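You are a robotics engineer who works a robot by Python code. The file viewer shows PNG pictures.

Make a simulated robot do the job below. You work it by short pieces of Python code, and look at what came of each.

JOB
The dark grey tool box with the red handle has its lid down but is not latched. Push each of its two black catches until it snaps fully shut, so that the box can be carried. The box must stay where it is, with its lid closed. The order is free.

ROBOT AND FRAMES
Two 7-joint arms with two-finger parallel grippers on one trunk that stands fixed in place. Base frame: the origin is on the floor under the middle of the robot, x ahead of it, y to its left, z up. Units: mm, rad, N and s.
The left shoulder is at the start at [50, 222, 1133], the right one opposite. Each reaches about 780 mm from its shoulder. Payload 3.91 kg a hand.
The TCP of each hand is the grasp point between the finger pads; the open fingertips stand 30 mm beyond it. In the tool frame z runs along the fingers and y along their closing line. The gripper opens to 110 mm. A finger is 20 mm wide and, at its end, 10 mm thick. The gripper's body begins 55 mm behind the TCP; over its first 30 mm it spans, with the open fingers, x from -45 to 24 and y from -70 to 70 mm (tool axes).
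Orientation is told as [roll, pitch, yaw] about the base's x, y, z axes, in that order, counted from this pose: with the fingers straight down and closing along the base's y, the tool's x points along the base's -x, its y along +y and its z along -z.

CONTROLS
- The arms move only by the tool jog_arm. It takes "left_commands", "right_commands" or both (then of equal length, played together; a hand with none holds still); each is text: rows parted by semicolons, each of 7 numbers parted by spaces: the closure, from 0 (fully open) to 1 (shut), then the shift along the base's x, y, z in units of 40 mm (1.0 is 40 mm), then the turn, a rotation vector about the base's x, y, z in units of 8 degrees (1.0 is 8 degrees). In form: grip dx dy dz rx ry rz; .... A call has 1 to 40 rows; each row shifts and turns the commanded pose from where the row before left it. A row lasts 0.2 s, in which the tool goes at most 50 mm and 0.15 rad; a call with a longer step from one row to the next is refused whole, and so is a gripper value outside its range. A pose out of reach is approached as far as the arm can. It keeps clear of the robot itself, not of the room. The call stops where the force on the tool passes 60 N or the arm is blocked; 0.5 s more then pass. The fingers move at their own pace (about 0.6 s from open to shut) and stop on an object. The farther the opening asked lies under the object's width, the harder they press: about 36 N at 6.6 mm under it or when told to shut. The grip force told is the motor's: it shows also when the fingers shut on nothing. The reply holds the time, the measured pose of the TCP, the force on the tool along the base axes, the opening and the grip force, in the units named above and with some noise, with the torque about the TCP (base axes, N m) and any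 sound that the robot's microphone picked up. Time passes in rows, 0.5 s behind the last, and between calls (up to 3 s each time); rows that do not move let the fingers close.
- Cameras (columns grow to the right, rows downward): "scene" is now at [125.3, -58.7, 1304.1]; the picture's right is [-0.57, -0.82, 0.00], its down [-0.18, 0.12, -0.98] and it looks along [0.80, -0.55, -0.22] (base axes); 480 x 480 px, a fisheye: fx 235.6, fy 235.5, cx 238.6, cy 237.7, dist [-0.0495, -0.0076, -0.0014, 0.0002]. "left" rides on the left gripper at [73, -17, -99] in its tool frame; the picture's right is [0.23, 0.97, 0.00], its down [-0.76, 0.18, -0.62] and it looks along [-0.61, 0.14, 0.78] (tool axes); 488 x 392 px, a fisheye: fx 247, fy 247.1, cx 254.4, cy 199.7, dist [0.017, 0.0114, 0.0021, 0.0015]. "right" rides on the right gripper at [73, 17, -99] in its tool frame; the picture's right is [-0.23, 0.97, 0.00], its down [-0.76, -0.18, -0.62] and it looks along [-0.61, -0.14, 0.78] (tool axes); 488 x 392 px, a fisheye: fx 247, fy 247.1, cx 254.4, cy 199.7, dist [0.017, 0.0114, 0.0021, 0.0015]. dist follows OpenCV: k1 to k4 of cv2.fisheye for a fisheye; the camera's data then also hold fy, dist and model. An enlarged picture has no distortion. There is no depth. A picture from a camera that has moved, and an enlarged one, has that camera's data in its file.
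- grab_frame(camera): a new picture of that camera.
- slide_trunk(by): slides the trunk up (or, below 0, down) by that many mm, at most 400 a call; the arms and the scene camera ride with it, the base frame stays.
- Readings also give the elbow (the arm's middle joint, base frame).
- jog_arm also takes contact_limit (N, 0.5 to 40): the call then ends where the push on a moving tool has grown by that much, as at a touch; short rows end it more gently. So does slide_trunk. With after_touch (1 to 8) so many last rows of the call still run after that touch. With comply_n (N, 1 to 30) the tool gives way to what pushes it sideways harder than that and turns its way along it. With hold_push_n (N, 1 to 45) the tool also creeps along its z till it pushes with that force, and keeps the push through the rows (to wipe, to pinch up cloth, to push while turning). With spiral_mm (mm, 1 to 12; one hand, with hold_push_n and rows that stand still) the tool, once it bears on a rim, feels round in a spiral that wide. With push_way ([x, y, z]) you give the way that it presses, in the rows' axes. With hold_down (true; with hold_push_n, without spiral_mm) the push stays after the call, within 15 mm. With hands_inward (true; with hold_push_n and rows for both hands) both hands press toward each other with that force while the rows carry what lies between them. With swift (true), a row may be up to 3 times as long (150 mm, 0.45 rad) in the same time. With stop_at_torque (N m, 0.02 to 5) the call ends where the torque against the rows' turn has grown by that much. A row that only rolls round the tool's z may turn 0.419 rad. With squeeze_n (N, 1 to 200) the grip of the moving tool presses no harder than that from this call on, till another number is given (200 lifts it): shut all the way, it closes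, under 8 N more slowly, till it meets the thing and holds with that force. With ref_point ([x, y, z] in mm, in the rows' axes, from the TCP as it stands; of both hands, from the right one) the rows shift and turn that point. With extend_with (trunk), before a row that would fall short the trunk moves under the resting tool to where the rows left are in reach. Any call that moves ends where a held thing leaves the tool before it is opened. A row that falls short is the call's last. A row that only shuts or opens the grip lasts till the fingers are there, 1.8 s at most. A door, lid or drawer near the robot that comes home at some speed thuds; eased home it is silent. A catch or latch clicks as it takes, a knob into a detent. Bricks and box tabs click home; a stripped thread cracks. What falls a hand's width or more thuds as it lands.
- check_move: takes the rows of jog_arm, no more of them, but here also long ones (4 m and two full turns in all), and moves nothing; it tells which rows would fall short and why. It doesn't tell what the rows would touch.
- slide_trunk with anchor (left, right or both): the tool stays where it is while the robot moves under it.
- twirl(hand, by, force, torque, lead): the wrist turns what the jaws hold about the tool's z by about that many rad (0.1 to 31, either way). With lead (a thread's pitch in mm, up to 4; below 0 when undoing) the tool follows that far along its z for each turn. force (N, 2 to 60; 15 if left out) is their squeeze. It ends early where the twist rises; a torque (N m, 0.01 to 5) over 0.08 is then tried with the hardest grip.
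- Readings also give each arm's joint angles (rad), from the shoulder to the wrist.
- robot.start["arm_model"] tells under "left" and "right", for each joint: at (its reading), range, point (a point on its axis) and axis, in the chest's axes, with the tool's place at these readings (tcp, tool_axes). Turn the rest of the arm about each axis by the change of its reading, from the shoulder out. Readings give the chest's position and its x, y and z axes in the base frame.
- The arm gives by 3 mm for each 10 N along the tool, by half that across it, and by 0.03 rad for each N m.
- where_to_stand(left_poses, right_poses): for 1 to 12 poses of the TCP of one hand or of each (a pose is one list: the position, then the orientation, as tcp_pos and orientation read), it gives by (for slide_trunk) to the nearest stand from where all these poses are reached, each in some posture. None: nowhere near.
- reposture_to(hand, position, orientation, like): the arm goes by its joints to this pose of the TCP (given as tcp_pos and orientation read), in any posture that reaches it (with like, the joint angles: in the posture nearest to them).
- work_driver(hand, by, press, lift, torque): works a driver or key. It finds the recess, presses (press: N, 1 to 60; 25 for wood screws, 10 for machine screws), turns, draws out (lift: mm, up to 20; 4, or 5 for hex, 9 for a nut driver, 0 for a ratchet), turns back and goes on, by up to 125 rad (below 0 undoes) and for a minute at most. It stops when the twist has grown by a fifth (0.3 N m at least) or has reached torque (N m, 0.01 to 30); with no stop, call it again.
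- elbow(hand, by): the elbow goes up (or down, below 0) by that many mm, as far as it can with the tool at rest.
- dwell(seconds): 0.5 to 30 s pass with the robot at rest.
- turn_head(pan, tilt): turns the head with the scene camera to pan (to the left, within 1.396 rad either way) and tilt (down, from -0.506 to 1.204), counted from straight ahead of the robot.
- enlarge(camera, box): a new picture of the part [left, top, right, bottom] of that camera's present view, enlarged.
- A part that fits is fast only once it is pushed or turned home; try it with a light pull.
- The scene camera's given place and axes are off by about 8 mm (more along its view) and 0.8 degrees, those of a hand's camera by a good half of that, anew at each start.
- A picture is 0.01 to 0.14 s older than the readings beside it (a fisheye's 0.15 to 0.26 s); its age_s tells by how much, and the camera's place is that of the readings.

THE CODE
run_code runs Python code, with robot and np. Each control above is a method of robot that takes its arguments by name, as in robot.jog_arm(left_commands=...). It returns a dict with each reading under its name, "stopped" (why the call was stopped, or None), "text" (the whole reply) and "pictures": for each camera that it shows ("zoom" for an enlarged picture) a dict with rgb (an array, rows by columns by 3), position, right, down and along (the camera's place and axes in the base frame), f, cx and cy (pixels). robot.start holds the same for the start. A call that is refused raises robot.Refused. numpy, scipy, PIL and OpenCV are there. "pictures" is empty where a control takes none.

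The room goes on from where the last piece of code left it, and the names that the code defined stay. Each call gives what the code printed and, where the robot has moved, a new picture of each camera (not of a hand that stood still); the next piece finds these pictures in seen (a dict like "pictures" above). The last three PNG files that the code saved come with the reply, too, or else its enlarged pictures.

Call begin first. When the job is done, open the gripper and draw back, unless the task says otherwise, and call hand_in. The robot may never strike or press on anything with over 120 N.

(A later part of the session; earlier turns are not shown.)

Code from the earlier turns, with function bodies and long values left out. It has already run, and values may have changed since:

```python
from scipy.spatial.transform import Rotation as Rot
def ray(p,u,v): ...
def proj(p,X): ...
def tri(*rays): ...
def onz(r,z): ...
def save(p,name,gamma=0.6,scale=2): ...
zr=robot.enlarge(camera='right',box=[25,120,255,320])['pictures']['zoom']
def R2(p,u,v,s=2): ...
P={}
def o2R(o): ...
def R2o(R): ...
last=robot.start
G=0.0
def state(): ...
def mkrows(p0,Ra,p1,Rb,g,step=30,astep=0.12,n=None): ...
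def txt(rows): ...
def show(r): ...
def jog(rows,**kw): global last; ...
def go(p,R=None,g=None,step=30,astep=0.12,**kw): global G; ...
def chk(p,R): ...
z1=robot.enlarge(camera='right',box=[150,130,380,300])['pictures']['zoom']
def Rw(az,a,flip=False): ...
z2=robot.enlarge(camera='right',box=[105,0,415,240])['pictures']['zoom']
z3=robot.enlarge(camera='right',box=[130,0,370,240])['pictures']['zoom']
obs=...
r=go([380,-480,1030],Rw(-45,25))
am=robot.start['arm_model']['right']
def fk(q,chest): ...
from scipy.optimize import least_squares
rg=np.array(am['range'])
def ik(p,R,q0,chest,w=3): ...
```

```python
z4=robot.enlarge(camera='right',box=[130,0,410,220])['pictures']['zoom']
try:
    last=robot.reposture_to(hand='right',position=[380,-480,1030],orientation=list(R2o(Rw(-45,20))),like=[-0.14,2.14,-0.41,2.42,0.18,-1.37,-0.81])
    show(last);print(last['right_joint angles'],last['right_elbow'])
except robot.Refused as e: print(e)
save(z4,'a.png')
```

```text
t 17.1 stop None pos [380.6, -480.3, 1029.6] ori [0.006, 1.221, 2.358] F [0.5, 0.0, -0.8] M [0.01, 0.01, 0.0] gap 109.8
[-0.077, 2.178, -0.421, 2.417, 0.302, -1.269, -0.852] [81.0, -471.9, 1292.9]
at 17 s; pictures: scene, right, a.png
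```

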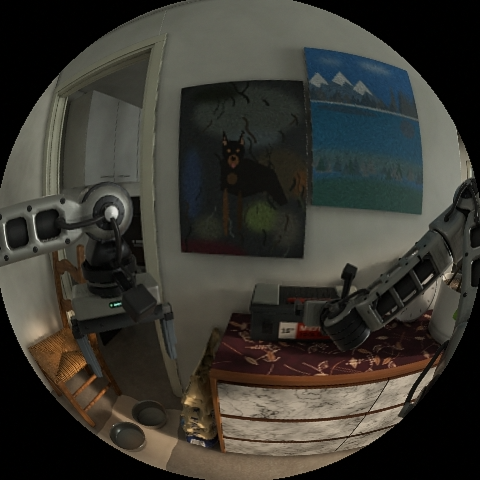

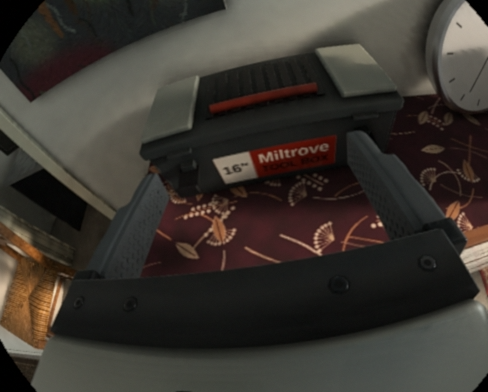

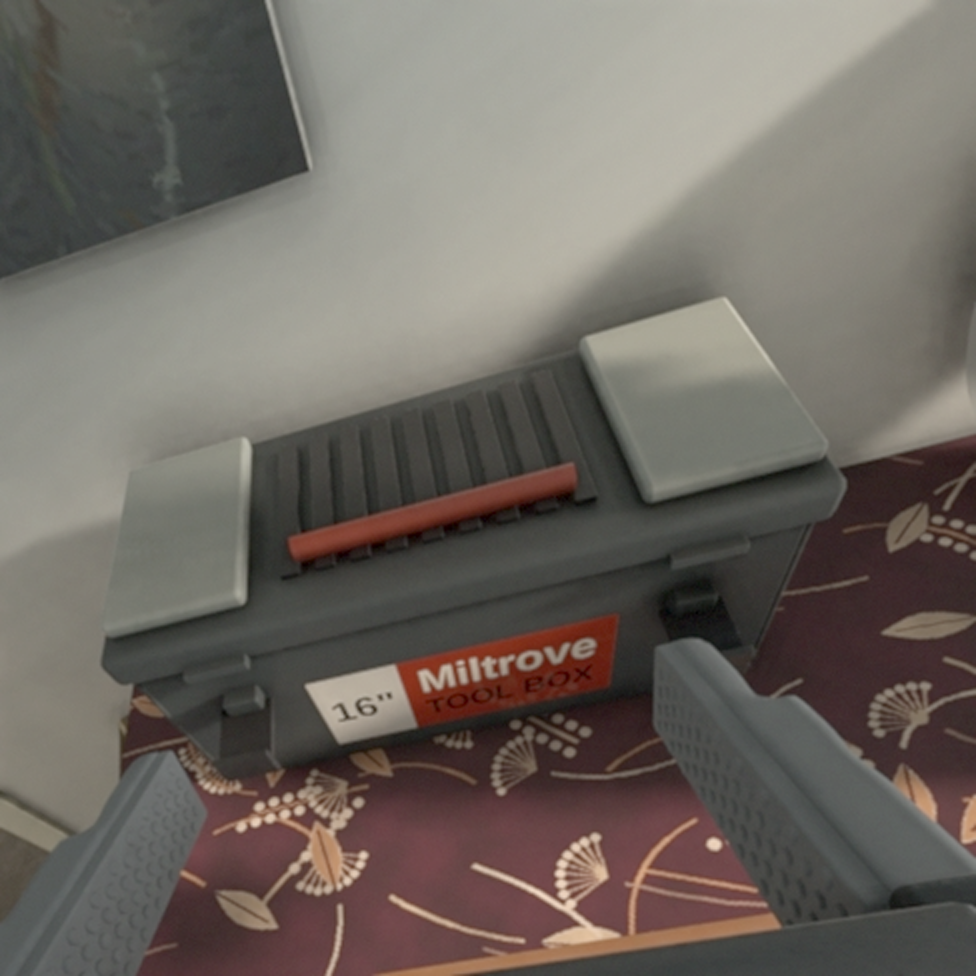

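```python
N=np.array([1,-1,0])/2**.5;S=np.array([-1,-1,0])/2**.5;Z=np.array([0,0,1.])
def B(s,n,z): return s*S+n*N+z*Z
def toB(p): p=np.array(p);return np.array([p@S,p@N,p[2]])
last=robot.slide_trunk(by=-70);show(last)
r=go(B(110,710,880),Rw(-80,15),g=1,step=20)
print(toB(r['right_tcp_pos']),r['right_joint angles'],r['right_elbow'])
z5=robot.enlarge(camera='right',box=[150,0,350,200])['pictures']['zoom'];save(z5,'a.png')
```

```text
t 18.6 stop None pos [379.9, -479.0, 961.5] ori [0.0, 1.223, 2.355] F [-0.3, 0.0, 0.8] M [0.03, 0.0, 0.01] gap 109.8
t 20.4 stop None pos [424.2, -580.3, 878.9] ori [0.004, 1.306, 1.745] F [0.9, -0.1, 0.7] M [0.0, 0.0, -0.01] gap 0.2
[110.38 710.29 878.9 ] [-1.019, 2.152, 0.293, 1.733, 0.627, -1.557, -0.726] [202.6, -468.2, 1131.1]
at 20 s; pictures: scene, right, left, a.png
```

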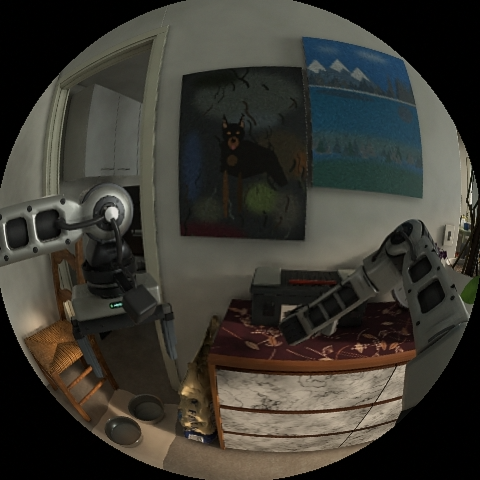

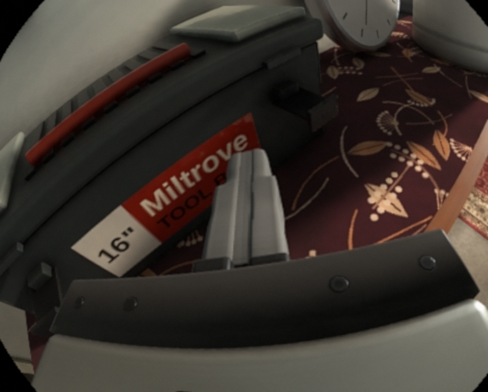

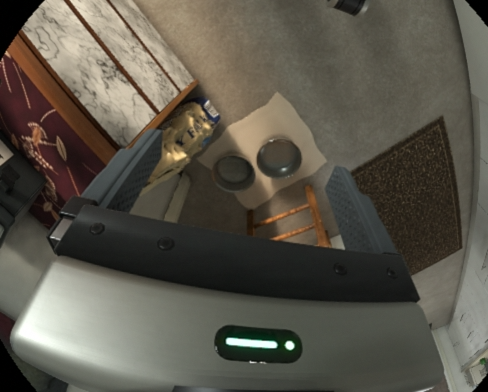

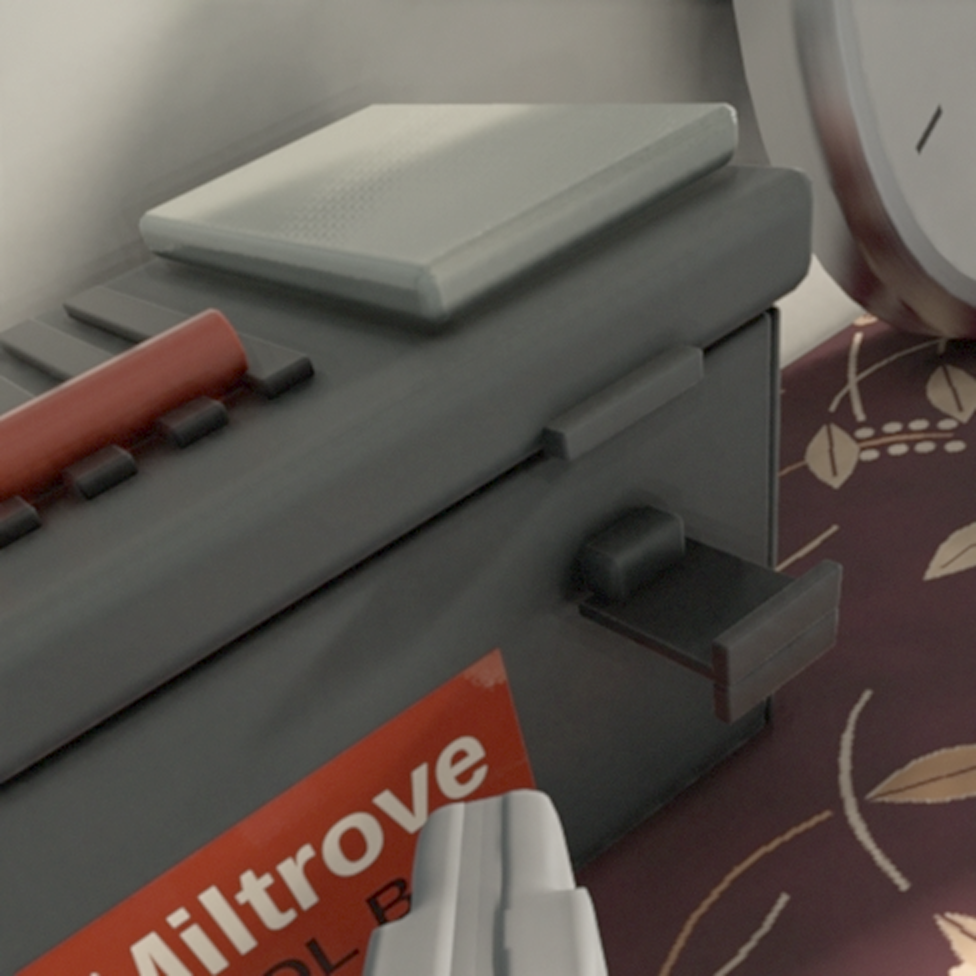

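```python
r=go(B(-55,690,860),Rw(-45,15),step=20)
print(toB(r['right_tcp_pos']),r['right_joint angles'],r['right_elbow'])
z6=robot.enlarge(camera='right',box=[150,0,350,200])['pictures']['zoom'];save(z6,'a.png')
r=go(B(30,700,870),Rw(-15,15),step=20)
z7=robot.enlarge(camera='right',box=[110,0,330,220])['pictures']['zoom'];save(z7,'b.png')
r=go(B(220,690,860),Rw(-45,15),step=20)
print(toB(r['right_tcp_pos']),r['right_joint angles'],r['right_elbow'])
z8=robot.enlarge(camera='right',box=[150,0,350,200])['pictures']['zoom'];save(z8,'c.png')
```

```text
t 22.8 stop None pos [527.3, -448.1, 860.1] ori [0.015, 1.31, 2.372] F [0.0, -0.7, 1.2] M [-0.01, 0.0, 0.01] gap 0.2
[-56.   689.71 860.1 ] [-1.136, 2.374, 0.351, 1.817, 0.321, -1.342, -0.663] [257.2, -423.4, 1139.3]
t 24.2 stop None pos [472.8, -518.0, 868.7] ori [-0.017, 1.303, 2.867] F [-0.4, -0.6, -0.5] M [-0.01, -0.01, 0.04] gap 0.2
t 26.5 stop None pos [331.0, -645.1, 860.9] ori [-0.008, 1.313, 2.352] F [-0.5, 0.0, 1.2] M [-0.01, -0.03, -0.05] gap 0.2
[222.1  690.21 860.9 ] [-0.267, 2.047, -0.888, 1.944, -0.389, -1.063, -0.281] [96.0, -497.6, 1176.0]
at 27 s; pictures: scene, right, a.png, b.png, c.png
```

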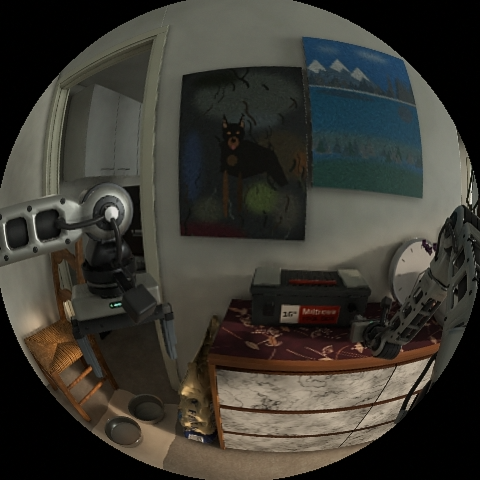

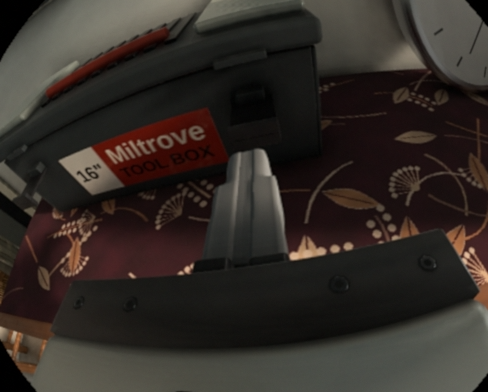

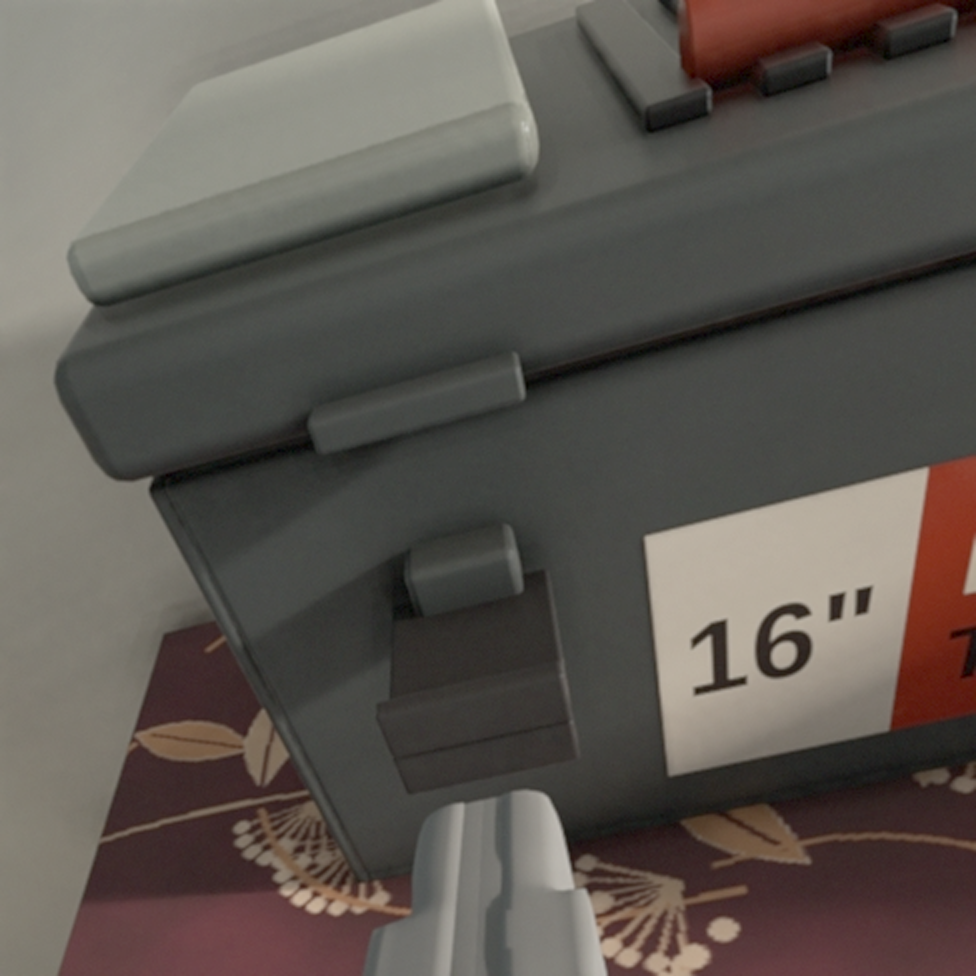

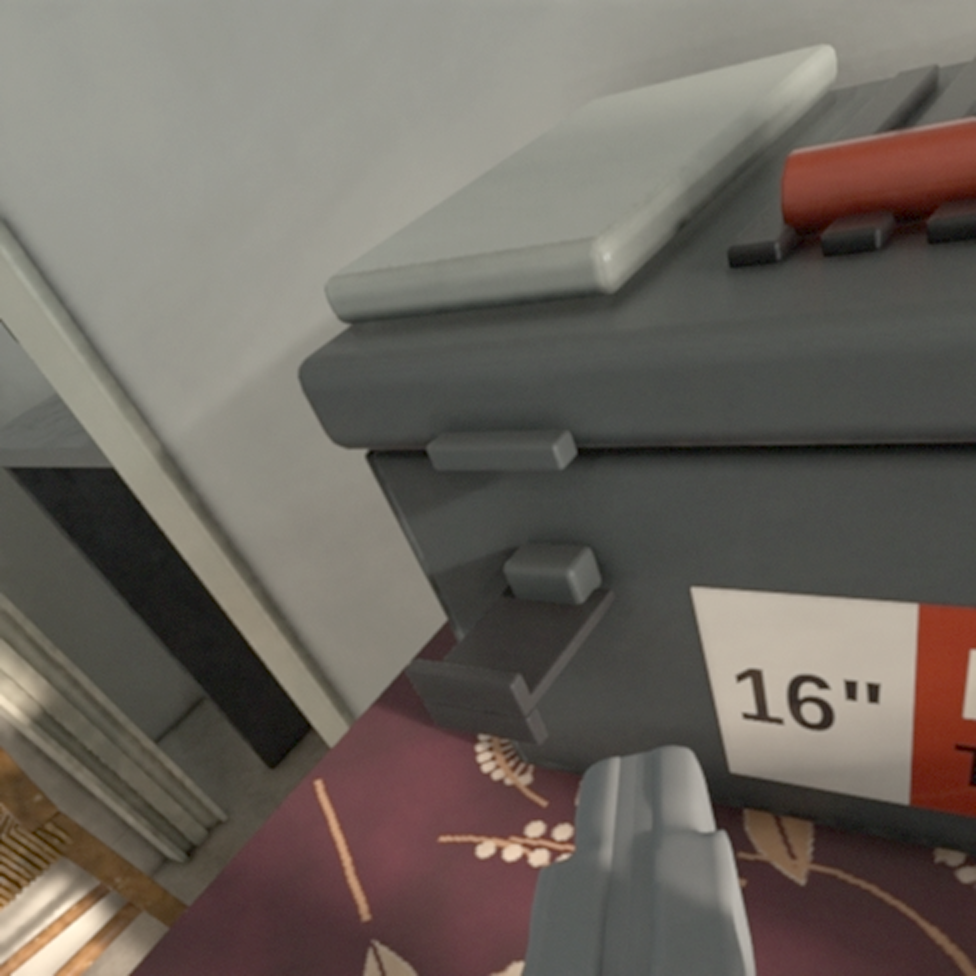

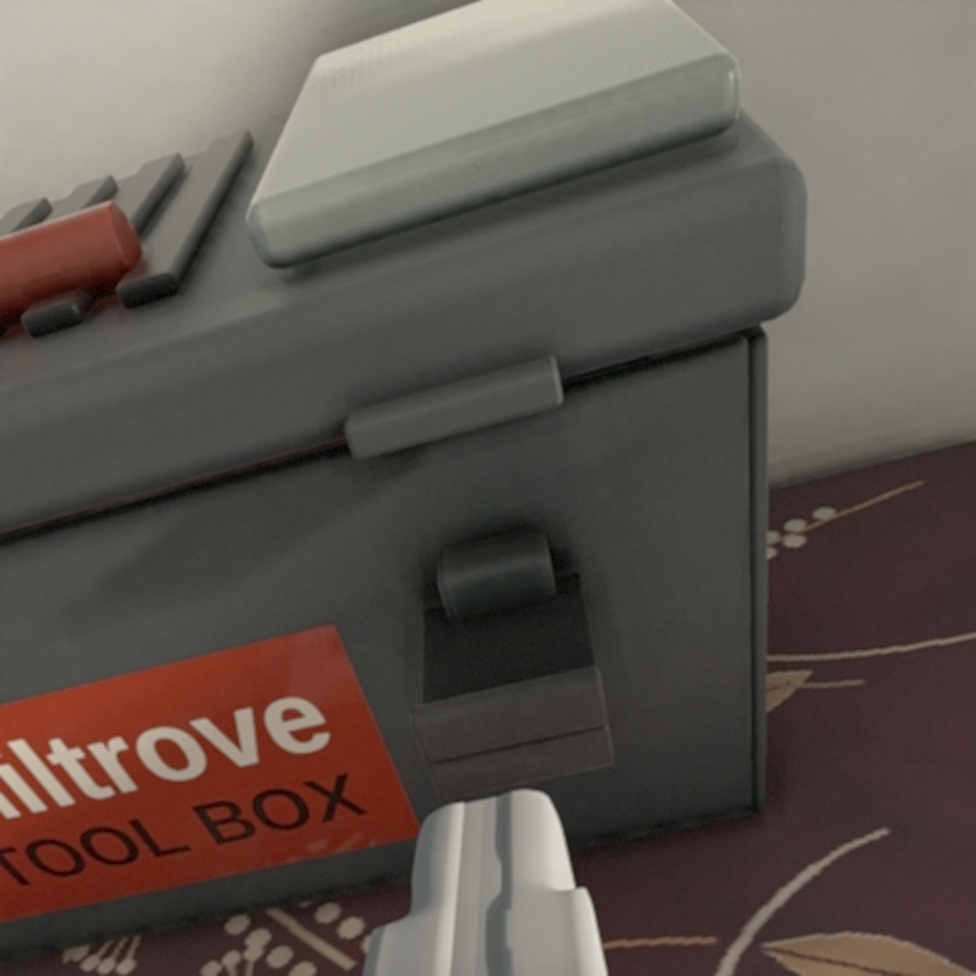

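```python
obs={
'lab_rb':[(zr,528,322),(z1,288,472),(z2,637,627),(z3,556,680),(z4,610,686),(z8,419,835)],
'lab_rt':[(zr,473,386),(z1,269,570),(z2,648,563),(z3,532,574),(z4,618,614),(z5,499,648),(z8,334,625)],
'w_lb':[(zr,810,437),(z1,663,379),(z2,389,725),(z4,339,745),(z6,668,776),(z7,730,772)],
'w_lt':[(zr,795,507),(z1,694,475),(z2,353,679),(z3,72,748),(z4,305,684),(z6,644,535),(z7,691,587)],
'w_rt':[(z1,556,506),(z2,440,645),(z3,208,696),(z4,396,664),(z6,929,467),(z7,919,604)],
'w_rb':[(zr,733,406),(z1,543,408),(z2,463,696),(z3,289,778),(z4,418,727),(z6,891,731),(z7,910,805)],
'fan':[(zr,657,170),(z1,242,221),(z2,668,808),(z3,585,970),(z4,607,872)],
'fan2':[(z1,366,358),(z2,581,716),(z3,470,817),(z4,537,765)],
'box_br':[(z3,745,632),(z5,772,722),(z8,762,812)],
'Rtip_r_top':[(z3,729,598),(z5,841,566),(z8,600,668)],
'Rtip_l_top':[(z3,629,631),(z5,725,648),(z8,414,712)],
'Rtip_r_bot':[(z3,725,641),(z5,835,643),(z8,613,763)],
'Rtip_l_bot':[(z3,635,673),(z5,727,723),(z8,440,802)],
'Rroot_l':[(z5,581,604),(z8,425,610),(z3,592,563)],
'Rledge_l_bot':[(z5,567,459),(z8,355,459),(z3,580,494)],
'Rledge_r_top':[(z5,702,350),(z8,556,357),(z3,689,430)],
'Ltip_l_top':[(z6,378,712),(z7,408,668)],
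'Ltip_r_top':[(z6,566,676),(z7,512,682)],
'Ltip_r_bot':[(z6,578,756),(z7,538,742)],
'Ltip_l_bot':[(z6,409,793),(z7,438,727)],
'Lroot_r':[(z6,547,571),(z7,611,590)],
'Lledge_l_bot':[(z6,320,454),(z7,436,471)],
'Lledge_r_top':[(z6,517,354),(z7,558,434)],
}
keys=list(obs)
def adj(p,c):
    M=np.column_stack([p['right'],p['down'],p['along']]);q=dict(p)
    M2=M@Rot.from_rotvec(c[3:]/1000).as_matrix()
    q['position']=np.array(p['position'])+M@c[:3];q['right'],q['down'],q['along']=M2.T
    return q
def res(x):
    c=x[:6];out=list(c[:3]/3.5)+list(c[3:]/6)
    for i,k in enumerate(keys):
        X=x[6+3*i:9+3*i]
        for p,u,v in obs[k]:
            out+=list((proj(adj(p,c),X)-[(u+.5)/2-.5,(v+.5)/2-.5])/1.5)
    return np.array(out)
x0=np.r_[np.zeros(6),np.concatenate([tri(*[R2(*o) for o in obs[k]])[0] for k in keys])]
sol=least_squares(res,x0,loss='soft_l1');C=sol.x[:6]
print(C,np.sqrt(np.mean(res(x0)**2)),np.sqrt(np.mean(sol.fun**2)))
for i,k in enumerate(keys):
    P[k]=sol.x[6+3*i:9+3*i];print(k,toB(P[k]),toB(x0[6+3*i:9+3*i]))
# finger tip check
p,Rt=state()
q=adj(z8,C)
for d in ([10,-10,30],[10,10,30],[10,0,30],[8,0,30]): print(d,proj(q,p+Rt@d)*2,proj(z8,p+Rt@d)*2)
```

```text
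[ 0.88 -0.61  3.96  7.14  3.63 -4.05] 1.5011657155773148 0.8265208387595697
lab_rb [181.85 814.29 773.89] [180.49 808.94 780.88]
lab_rt [181.77 816.09 843.84] [180.63 812.7  847.03]
w_lb [-19.89 811.91 775.91] [-20.52 809.03 779.43]
w_lt [-20.05 812.08 846.75] [-21.22 810.47 849.33]
w_rt [ 41.27 811.78 847.16] [ 39.86 810.05 849.14]
w_rb [ 41.69 811.48 776.63] [ 40.62 808.25 780.68]
fan [147.88 680.83 751.65] [145.14 675.98 764.22]
fan2 [119.81 769.33 756.09] [117.18 761.28 769.69]
box_br [285.17 818.72 750.5 ] [283.28 817.94 748.11]
Rtip_r_top [242.11 762.34 851.68] [240.69 760.99 851.72]
Rtip_l_top [205.27 762.96 851.61] [203.37 761.83 851.87]
Rtip_r_bot [241.75 761.33 830.75] [240.09 759.7  830.43]
Rtip_l_bot [204.56 761.28 830.53] [202.78 759.72 830.8 ]
Rroot_l [205.28 811.22 844.92] [203.36 808.87 845.05]
Rledge_l_bot [202.57 803.77 883.16] [200.98 802.12 883.77]
Rledge_r_top [243.92 804.89 888.93] [242.65 803.76 889.6 ]
Ltip_l_top [-77.41 758.11 853.99] [-78.63 755.57 854.82]
Ltip_r_top [-41.47 756.94 854.23] [-42.51 755.04 854.97]
Ltip_r_bot [-42.06 757.19 834.92] [-43.19 755.09 835.27]
Ltip_l_bot [-77.39 756.77 834.5 ] [-78.77 754.22 835.03]
Lroot_r [-42.17 805.75 847.45] [-43.27 804.48 847.59]
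Lledge_l_bot [-79.93 798.26 884.44] [-81.04 796.33 885.32]
Lledge_r_top [-40.05 800.83 891.17] [-40.89 799.62 891.97]
[10, -10, 30] [428.82 806.18] [438.95 801.05]
[10, 10, 30] [553.75 780.22] [560.56 775.18]
[10, 0, 30] [490.68 793.33] [499.16 788.25]
[8, 0, 30] [493.67 804.66] [502.07 799.27]
at 27 s; pictures: none, as the robot has not moved
```

```python
RW=Rw(-44,15);EO=np.array([10,0,30.])
def E():
    p,R=state();return toB(p+R@EO)
def goE(s,n,z,**kw):
    r=go(B(s,n,z)-RW@EO,RW,**kw);F=np.array(r['right_contact_force']);print('   E',E(),'F(s,n,z)',toB(F));return r
def look(name='a.png',box=[150,20,350,220]):
    z=robot.enlarge(camera='right',box=box)['pictures']['zoom'];save(z,name);return z
goE(223.5,735,816,step=12,contact_limit=5)
goE(223.5,778,816,step=8,contact_limit=4)
za=look()
```

```text
t 28.8 stop None pos [340.9, -654.3, 813.4] ori [-0.003, 1.311, 2.365] F [-0.5, 0.9, -0.3] M [0.0, 0.03, 0.0] gap 0.2
   E [221.24 735.27 815.36] F(s,n,z) [-0.28 -0.99 -0.3 ]
t 31.0 stop None pos [368.3, -685.2, 814.4] ori [-0.001, 1.312, 2.376] F [0.4, 0.6, -0.3] M [-0.01, 0.04, -0.07] gap 0.2
   E [223.43 776.49 816.39] F(s,n,z) [-0.71 -0.14 -0.3 ]
at 31 s; pictures: scene, right, a.png
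```

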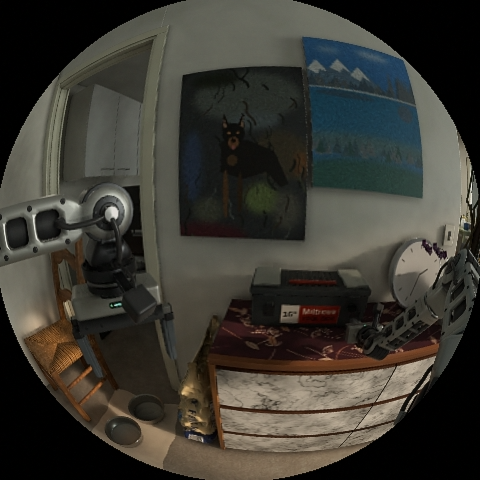

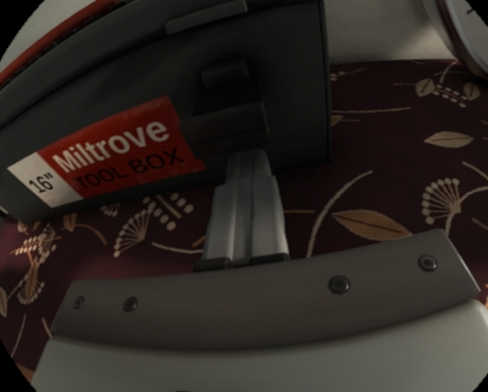

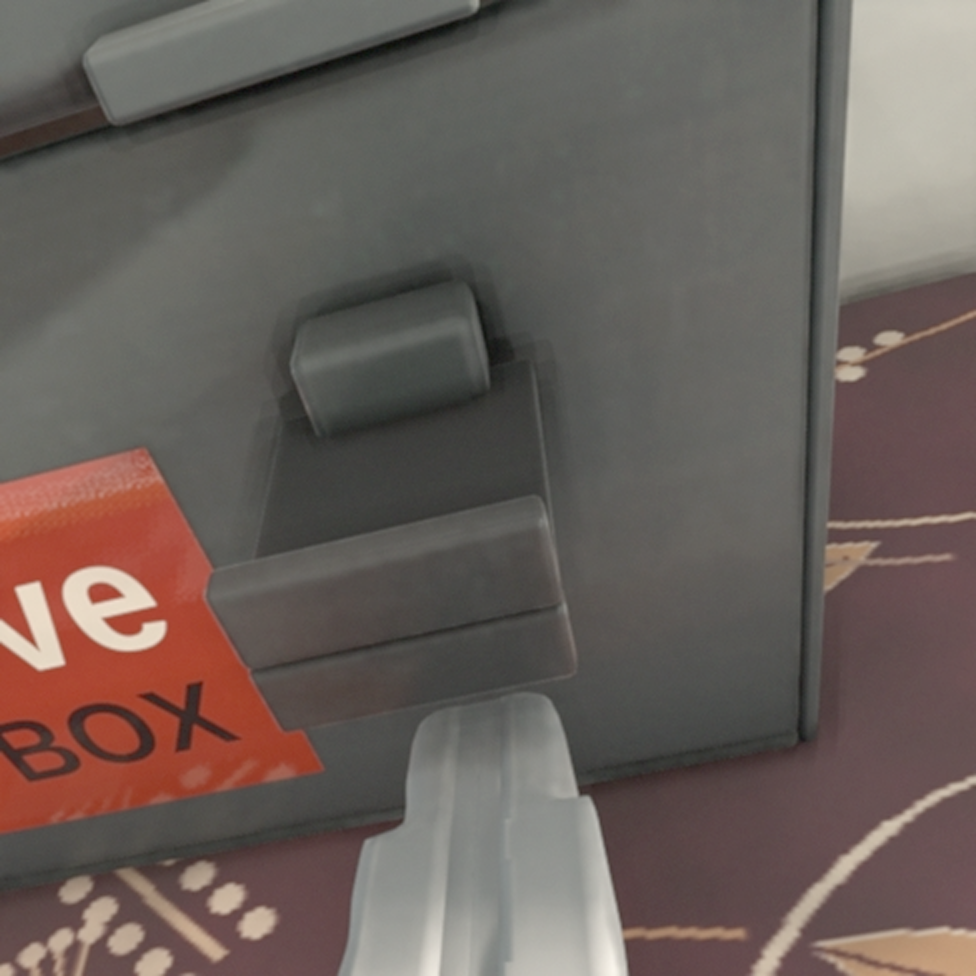

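```python
for k in ('Rtip_r_top','Rtip_l_top','Rtip_r_bot','Rtip_l_bot','lab_rt','lab_rb','box_br'): print(k,proj(adj(za,C),P[k])*2)
goE(223,780,850,step=5,contact_limit=5)
zb=look()
```

```text
Rtip_r_top [585.11 495.28]
Rtip_l_top [255.13 566.79]
Rtip_r_bot [609.48 658.05]
Rtip_l_bot [319.41 717.  ]
lab_rt [178.22 438.91]
lab_rb [339.72 759.19]
box_br [829.52 733.57]
t 32.8 stop None pos [372.9, -686.9, 846.7] ori [0.002, 1.304, 2.38] F [-0.1, 0.5, 0.8] M [0.03, 0.0, 0.0] gap 0.2
   E [221.34 780.96 848.44] F(s,n,z) [-0.28 -0.42  0.8 ]
at 33 s; pictures: scene, right, a.png
```

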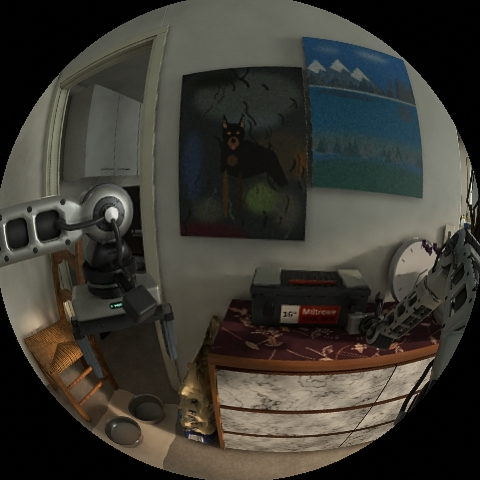

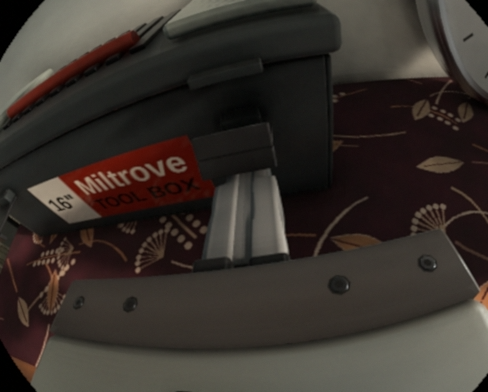

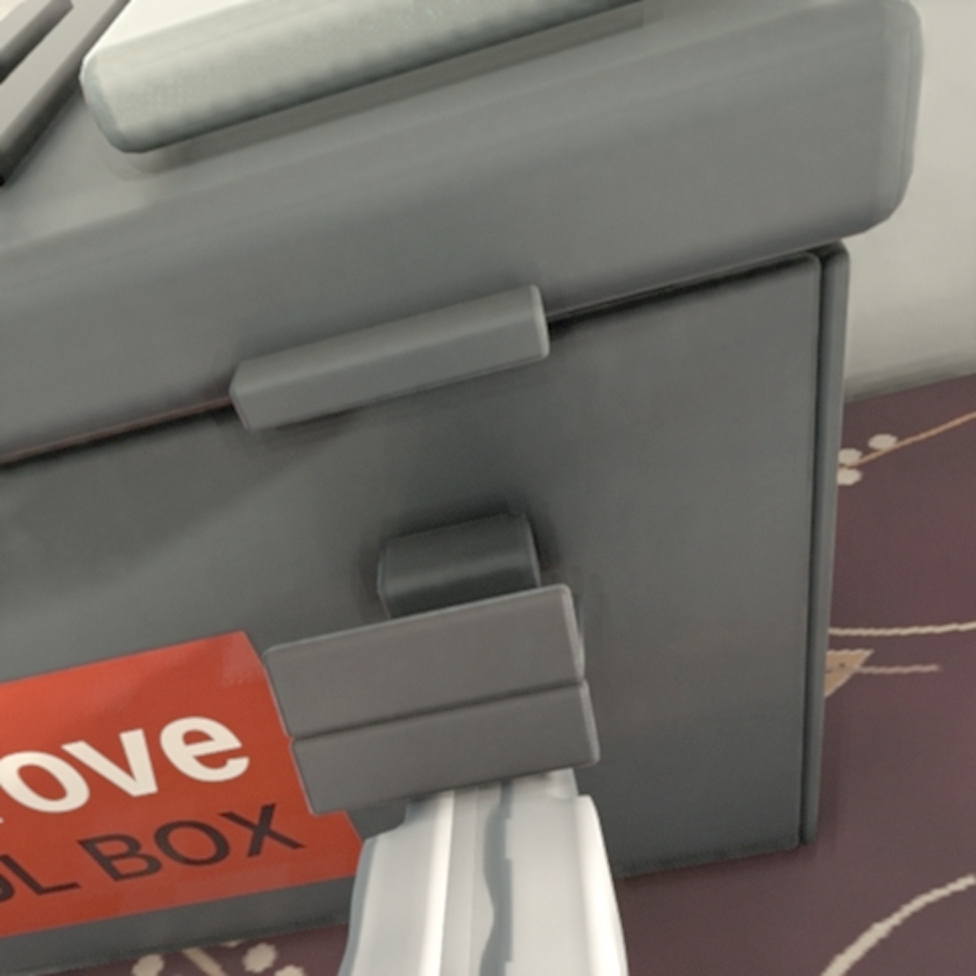

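```python
goE(219,781,870,step=5,contact_limit=5)
zb=look('a.png')
goE(219,788,879,step=4,contact_limit=4)
zc=look('b.png')
```

```text
t 34.2 stop None pos [374.7, -684.5, 869.3] ori [0.005, 1.309, 2.374] F [-0.7, 0.2, -1.3] M [-0.01, 0.01, 0.03] gap 0.2
   E [218.65 780.53 871.19] F(s,n,z) [ 0.35 -0.64 -1.3 ]
t 35.1 stop None pos [380.4, -690.3, 877.3] ori [0.007, 1.308, 2.376] F [0.4, -0.5, -0.5] M [0.02, -0.03, -0.01] gap 0.2
   E [218.72 788.66 879.16] F(s,n,z) [ 0.07  0.64 -0.5 ]
at 35 s; pictures: scene, right, a.png, b.png
```

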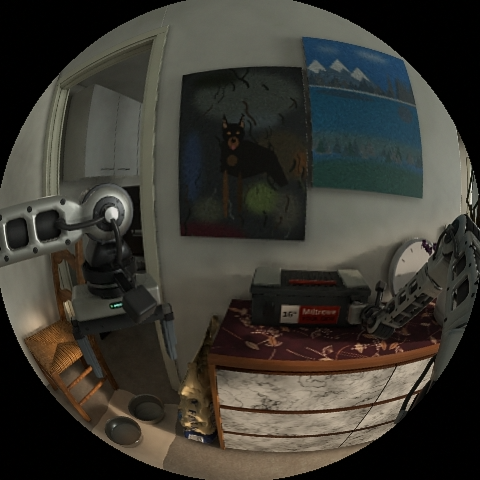

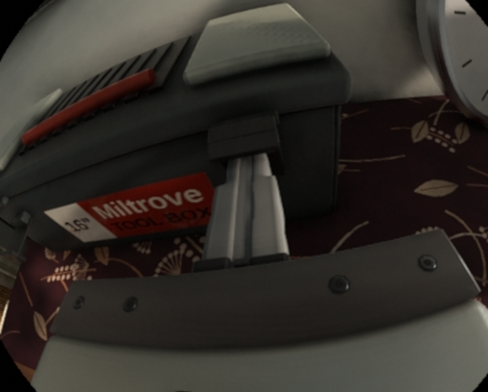

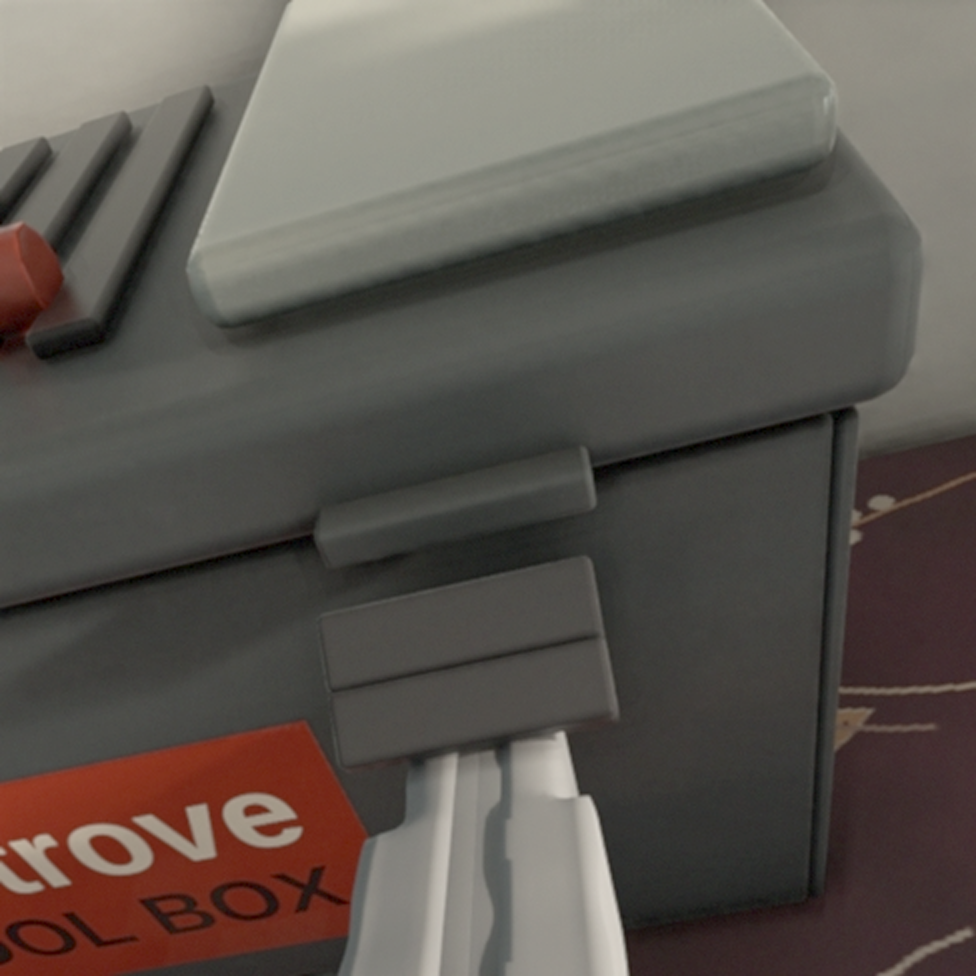

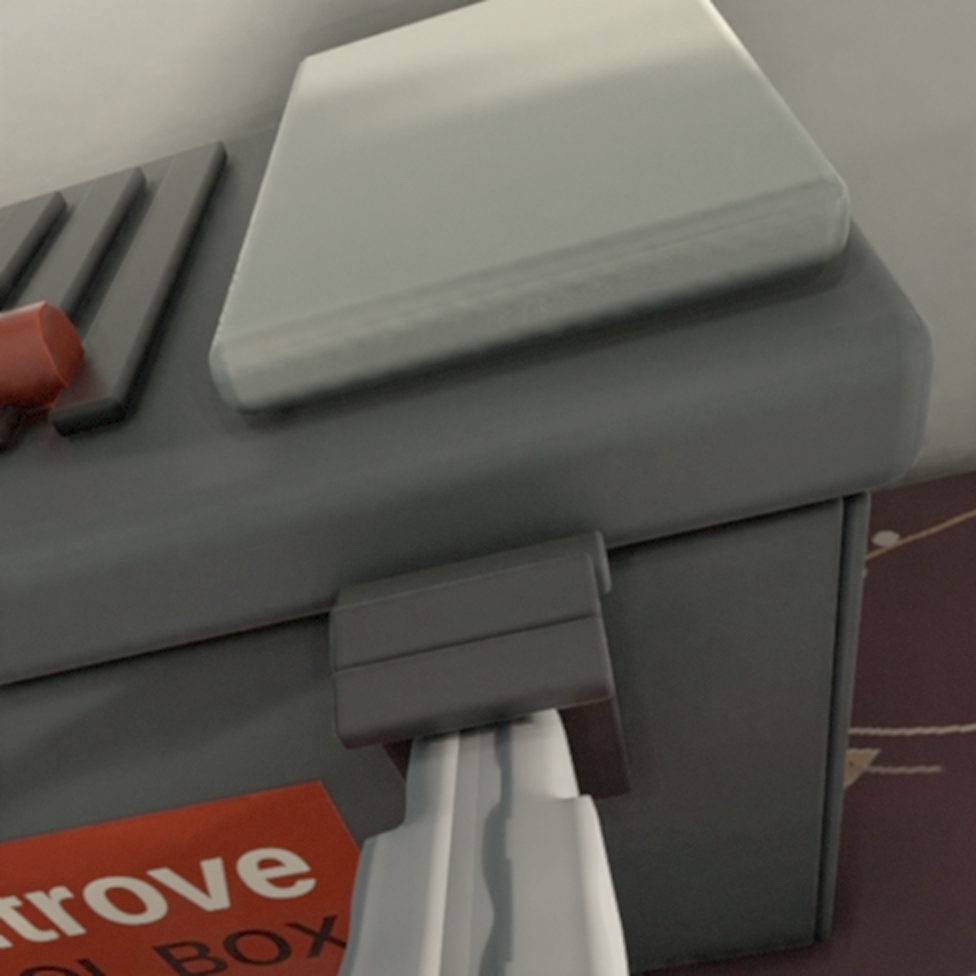

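```python
def stepB(ds,dn,dz,n=1,still=2,**kw):
    d=B(ds,dn,dz)/n/40
    r=jog([[G,*d,0,0,0]]*n+[[G,0,0,0,0,0,0]]*still,**kw);F=toB(r['right_contact_force']);print('   E',E(),'F',F);return r,F
for i in range(6):
    r,F=stepB(0,2.5,0.8 if i<4 else 0,contact_limit=10)
    if r['stopped'] or 'click' in r['text'].lower() or F[1]<-9: break
print(r['text'])
zd=look('a.png')
```

```text
t 36.0 stop None pos [381.2, -691.1, 877.4] ori [0.007, 1.308, 2.376] F [0.3, 0.3, 0.1] M [-0.01, 0.02, 0.02] gap 0.2
   >> heard: click
   E [218.72 789.8  879.26] F [-0.42 -0.    0.1 ]
time_s: 36.0
left_tcp_pos: [396.7, -71.2, 1013.3]
left_orientation: [-0.001, 0.001, 0.002]
left_contact_force: [0.4, 0.0, 0.5]
left_mean force: [0.25, 0.08, -0.6]
left_moment: [-0.03, 0.01, -0.01]
left_finger_gap: 110.0
left_grip_force: 0.0
left_joint angles: [2.004, 0.014, -1.634, 1.388, -1.134, 1.597, -1.775]
left_elbow: [319.9, 209.1, 1186.3]
right_tcp_pos: [381.2, -691.1, 877.4]
right_orientation: [0.007, 1.308, 2.376]
right_contact_force: [0.3, 0.3, 0.1]
right_mean force: [0.06, 0.05, -0.3]
right_moment: [-0.01, 0.02, 0.02]
right_finger_gap: 0.2
right_grip_force: 26.7
right_joint angles: [-0.281, 1.983, -0.733, 1.691, -0.354, -0.813, -0.363]
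right_elbow: [92.4, -497.4, 1160.6]
right joints allow a turn about the tool's z of: [3.84, -3.491]
trunk travel left (down, up): [-305.0, 177.0]
chest position: [0.0, -0.1, 1063.5]
chest axes: [[1.0, 0.0, 0.0], [0.0, 1.0, 0.0], [0.0, 0.0, 1.0]]
head pan, tilt: [-0.604, 0.218]
heard: click
at 36 s; pictures: scene, a.png
```

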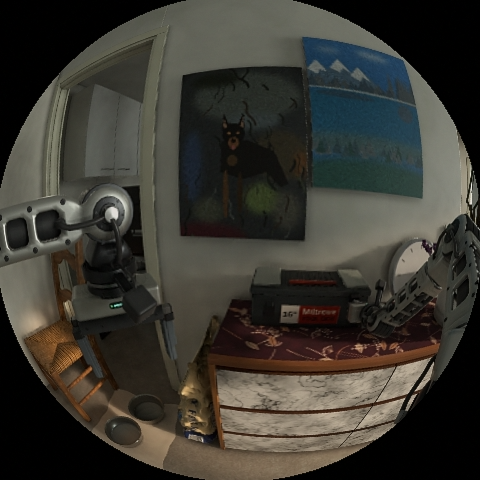

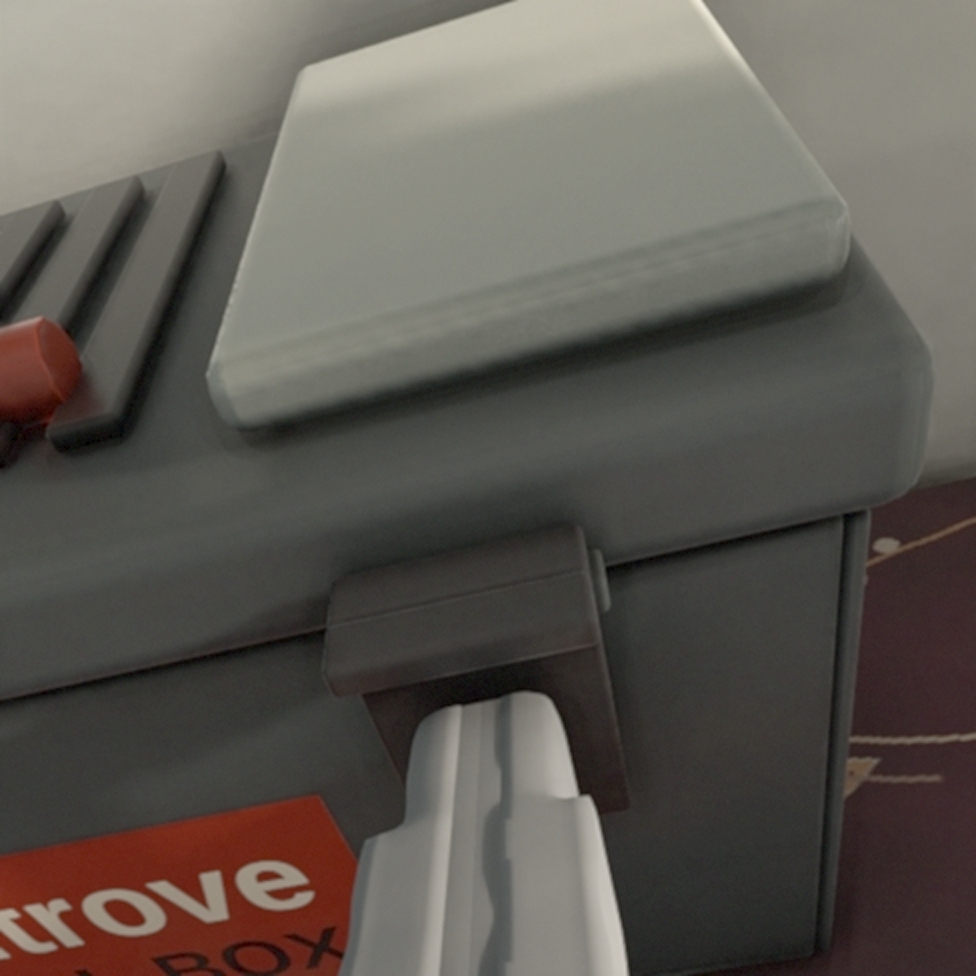

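```python
for i in range(8):
    r,F=stepB(0,2,0.6 if i<4 else 0,contact_limit=6)
    F=toB(r['right_mean force']) if 'right_mean force' in r else F
    if r['stopped'] or F[1]<-5: break
ze=look('a.png')
```

```text
t 36.8 stop None pos [382.1, -694.5, 878.4] ori [0.007, 1.308, 2.376] F [-0.1, 0.5, -0.5] M [0.0, -0.02, -0.05] gap 0.2
   E [220.48 792.84 880.26] F [-0.28 -0.42 -0.5 ]
t 37.6 stop None pos [383.4, -694.6, 878.9] ori [0.007, 1.308, 2.376] F [0.6, 0.2, -0.2] M [0.01, 0.0, -0.02] gap 0.2
   E [219.64 793.83 880.76] F [-0.57  0.28 -0.2 ]
t 38.4 stop None pos [384.4, -695.9, 879.8] ori [0.007, 1.306, 2.376] F [-2.6, 1.5, 0.2] M [-0.02, 0.01, -0.03] gap 0.2
   E [219.85 795.46 881.6 ] F [ 0.78 -2.9   0.2 ]
t 39.2 stop None pos [386.9, -697.6, 880.0] ori [0.009, 1.308, 2.376] F [-3.1, 1.2, 0.1] M [0.0, 0.01, -0.01] gap 0.2
   E [219.34 798.42 881.86] F [ 1.34 -3.04  0.1 ]
t 40.0 stop None pos [384.8, -698.3, 881.3] ori [0.009, 1.308, 2.376] F [-4.9, 2.8, 1.5] M [-0.03, -0.02, -0.05] gap 0.2
   E [221.32 797.43 883.16] F [ 1.48 -5.44  1.5 ]
t 40.8 stop None pos [388.5, -700.3, 880.7] ori [0.009, 1.308, 2.378] F [-3.1, 2.5, 1.5] M [-0.03, -0.04, -0.02] gap 0.2
   E [220.06 801.46 882.56] F [ 0.42 -3.96  1.5 ]
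t 41.6 stop None pos [389.1, -702.3, 881.1] ori [0.01, 1.311, 2.378] F [-2.9, 1.9, 1.4] M [-0.05, -0.04, 0.02] gap 0.2
   E [221.08 803.3  883.06] F [ 0.71 -3.39  1.4 ]
t 42.4 stop None pos [391.8, -702.7, 880.4] ori [0.01, 1.311, 2.378] F [-3.6, 2.3, 1.5] M [-0.02, -0.03, 0.0] gap 0.2
   E [219.45 805.49 882.36] F [ 0.92 -4.17  1.5 ]
at 42 s; pictures: scene, right, a.png
```

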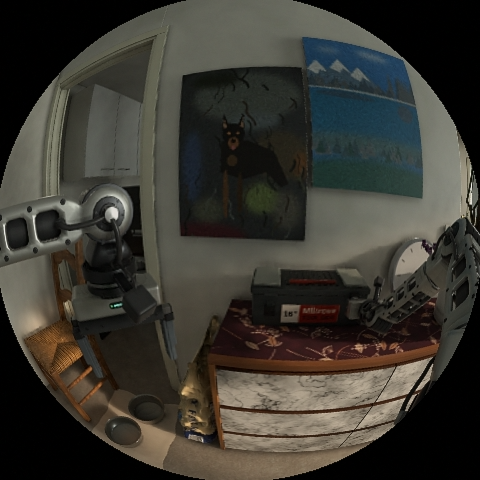

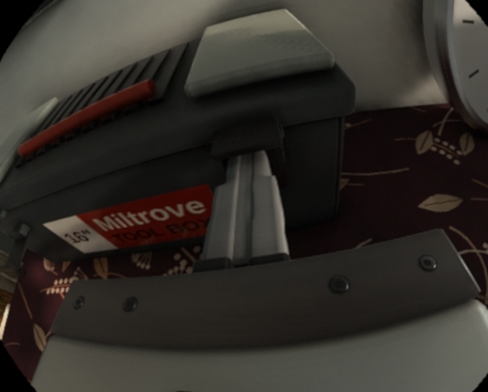

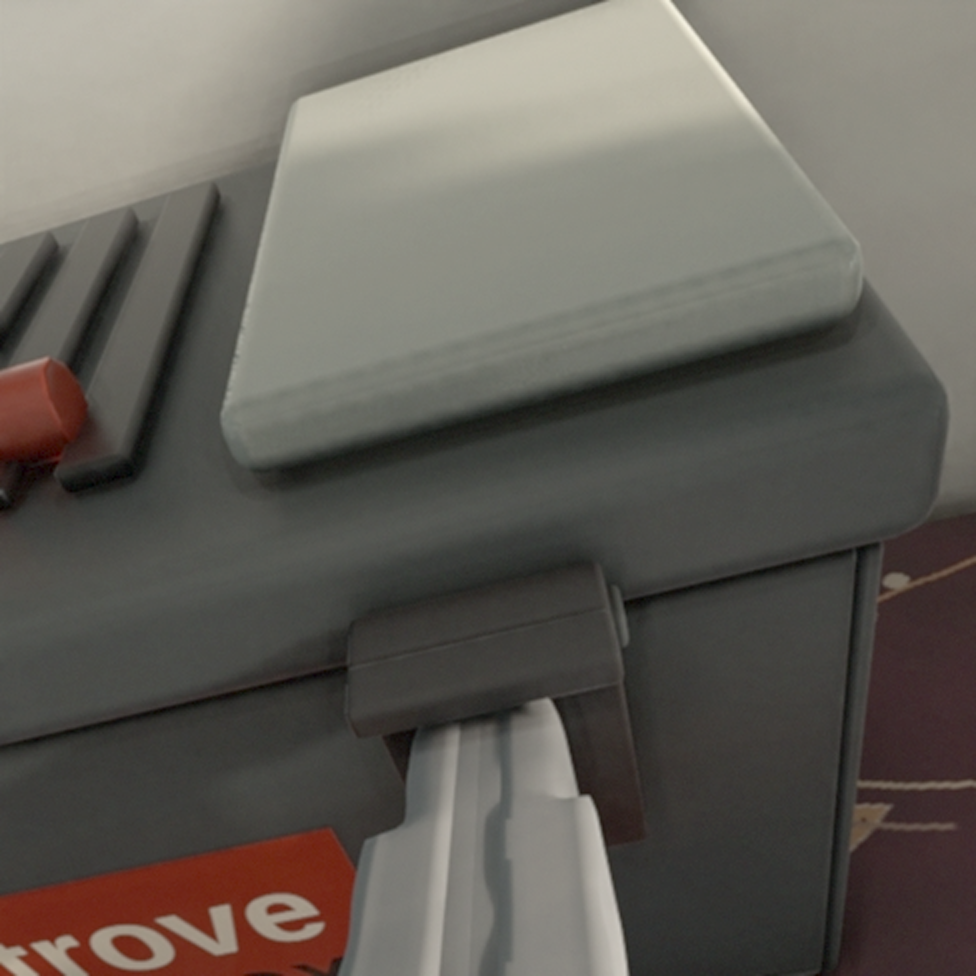

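```python
stepB(0,-12,-2,n=3,still=0)
goE(220,730,880,step=15)
goE(220,722,862,step=15)
zf=look('a.png',[150,0,350,200])
r=go(B(110,710,880),Rw(-80,15),g=1,step=20)
zg=look('b.png',[150,0,350,200])
zg2=look('c.png',[250,30,340,120])
```

```text
t 43.5 stop None pos [383.7, -696.2, 879.1] ori [0.006, 1.307, 2.376] F [0.2, -0.2, -0.8] M [0.0, 0.01, 0.0] gap 0.2
   E [220.53 795.17 880.93] F [-0.    0.28 -0.8 ]
t 44.8 stop None pos [337.7, -649.7, 878.9] ori [0.008, 1.31, 2.387] F [-0.4, 0.3, -1.3] M [-0.02, 0.02, -0.01] gap 0.2
   E [219.89 729.75 880.83] F(s,n,z) [ 0.07 -0.49 -1.3 ]
t 45.6 stop None pos [331.8, -642.4, 856.7] ori [-0.026, 1.31, 2.345] F [0.1, 0.7, 0.2] M [-0.01, 0.0, 0.01] gap 0.2
   E [219.2  720.42 858.63] F(s,n,z) [-0.57 -0.42  0.2 ]
t 47.5 stop None pos [424.5, -579.6, 880.9] ori [0.002, 1.31, 1.75] F [-0.6, 0.0, -0.5] M [0.0, 0.01, 0.0] gap 0.2
at 47 s; pictures: scene, right, a.png, b.png, c.png
```

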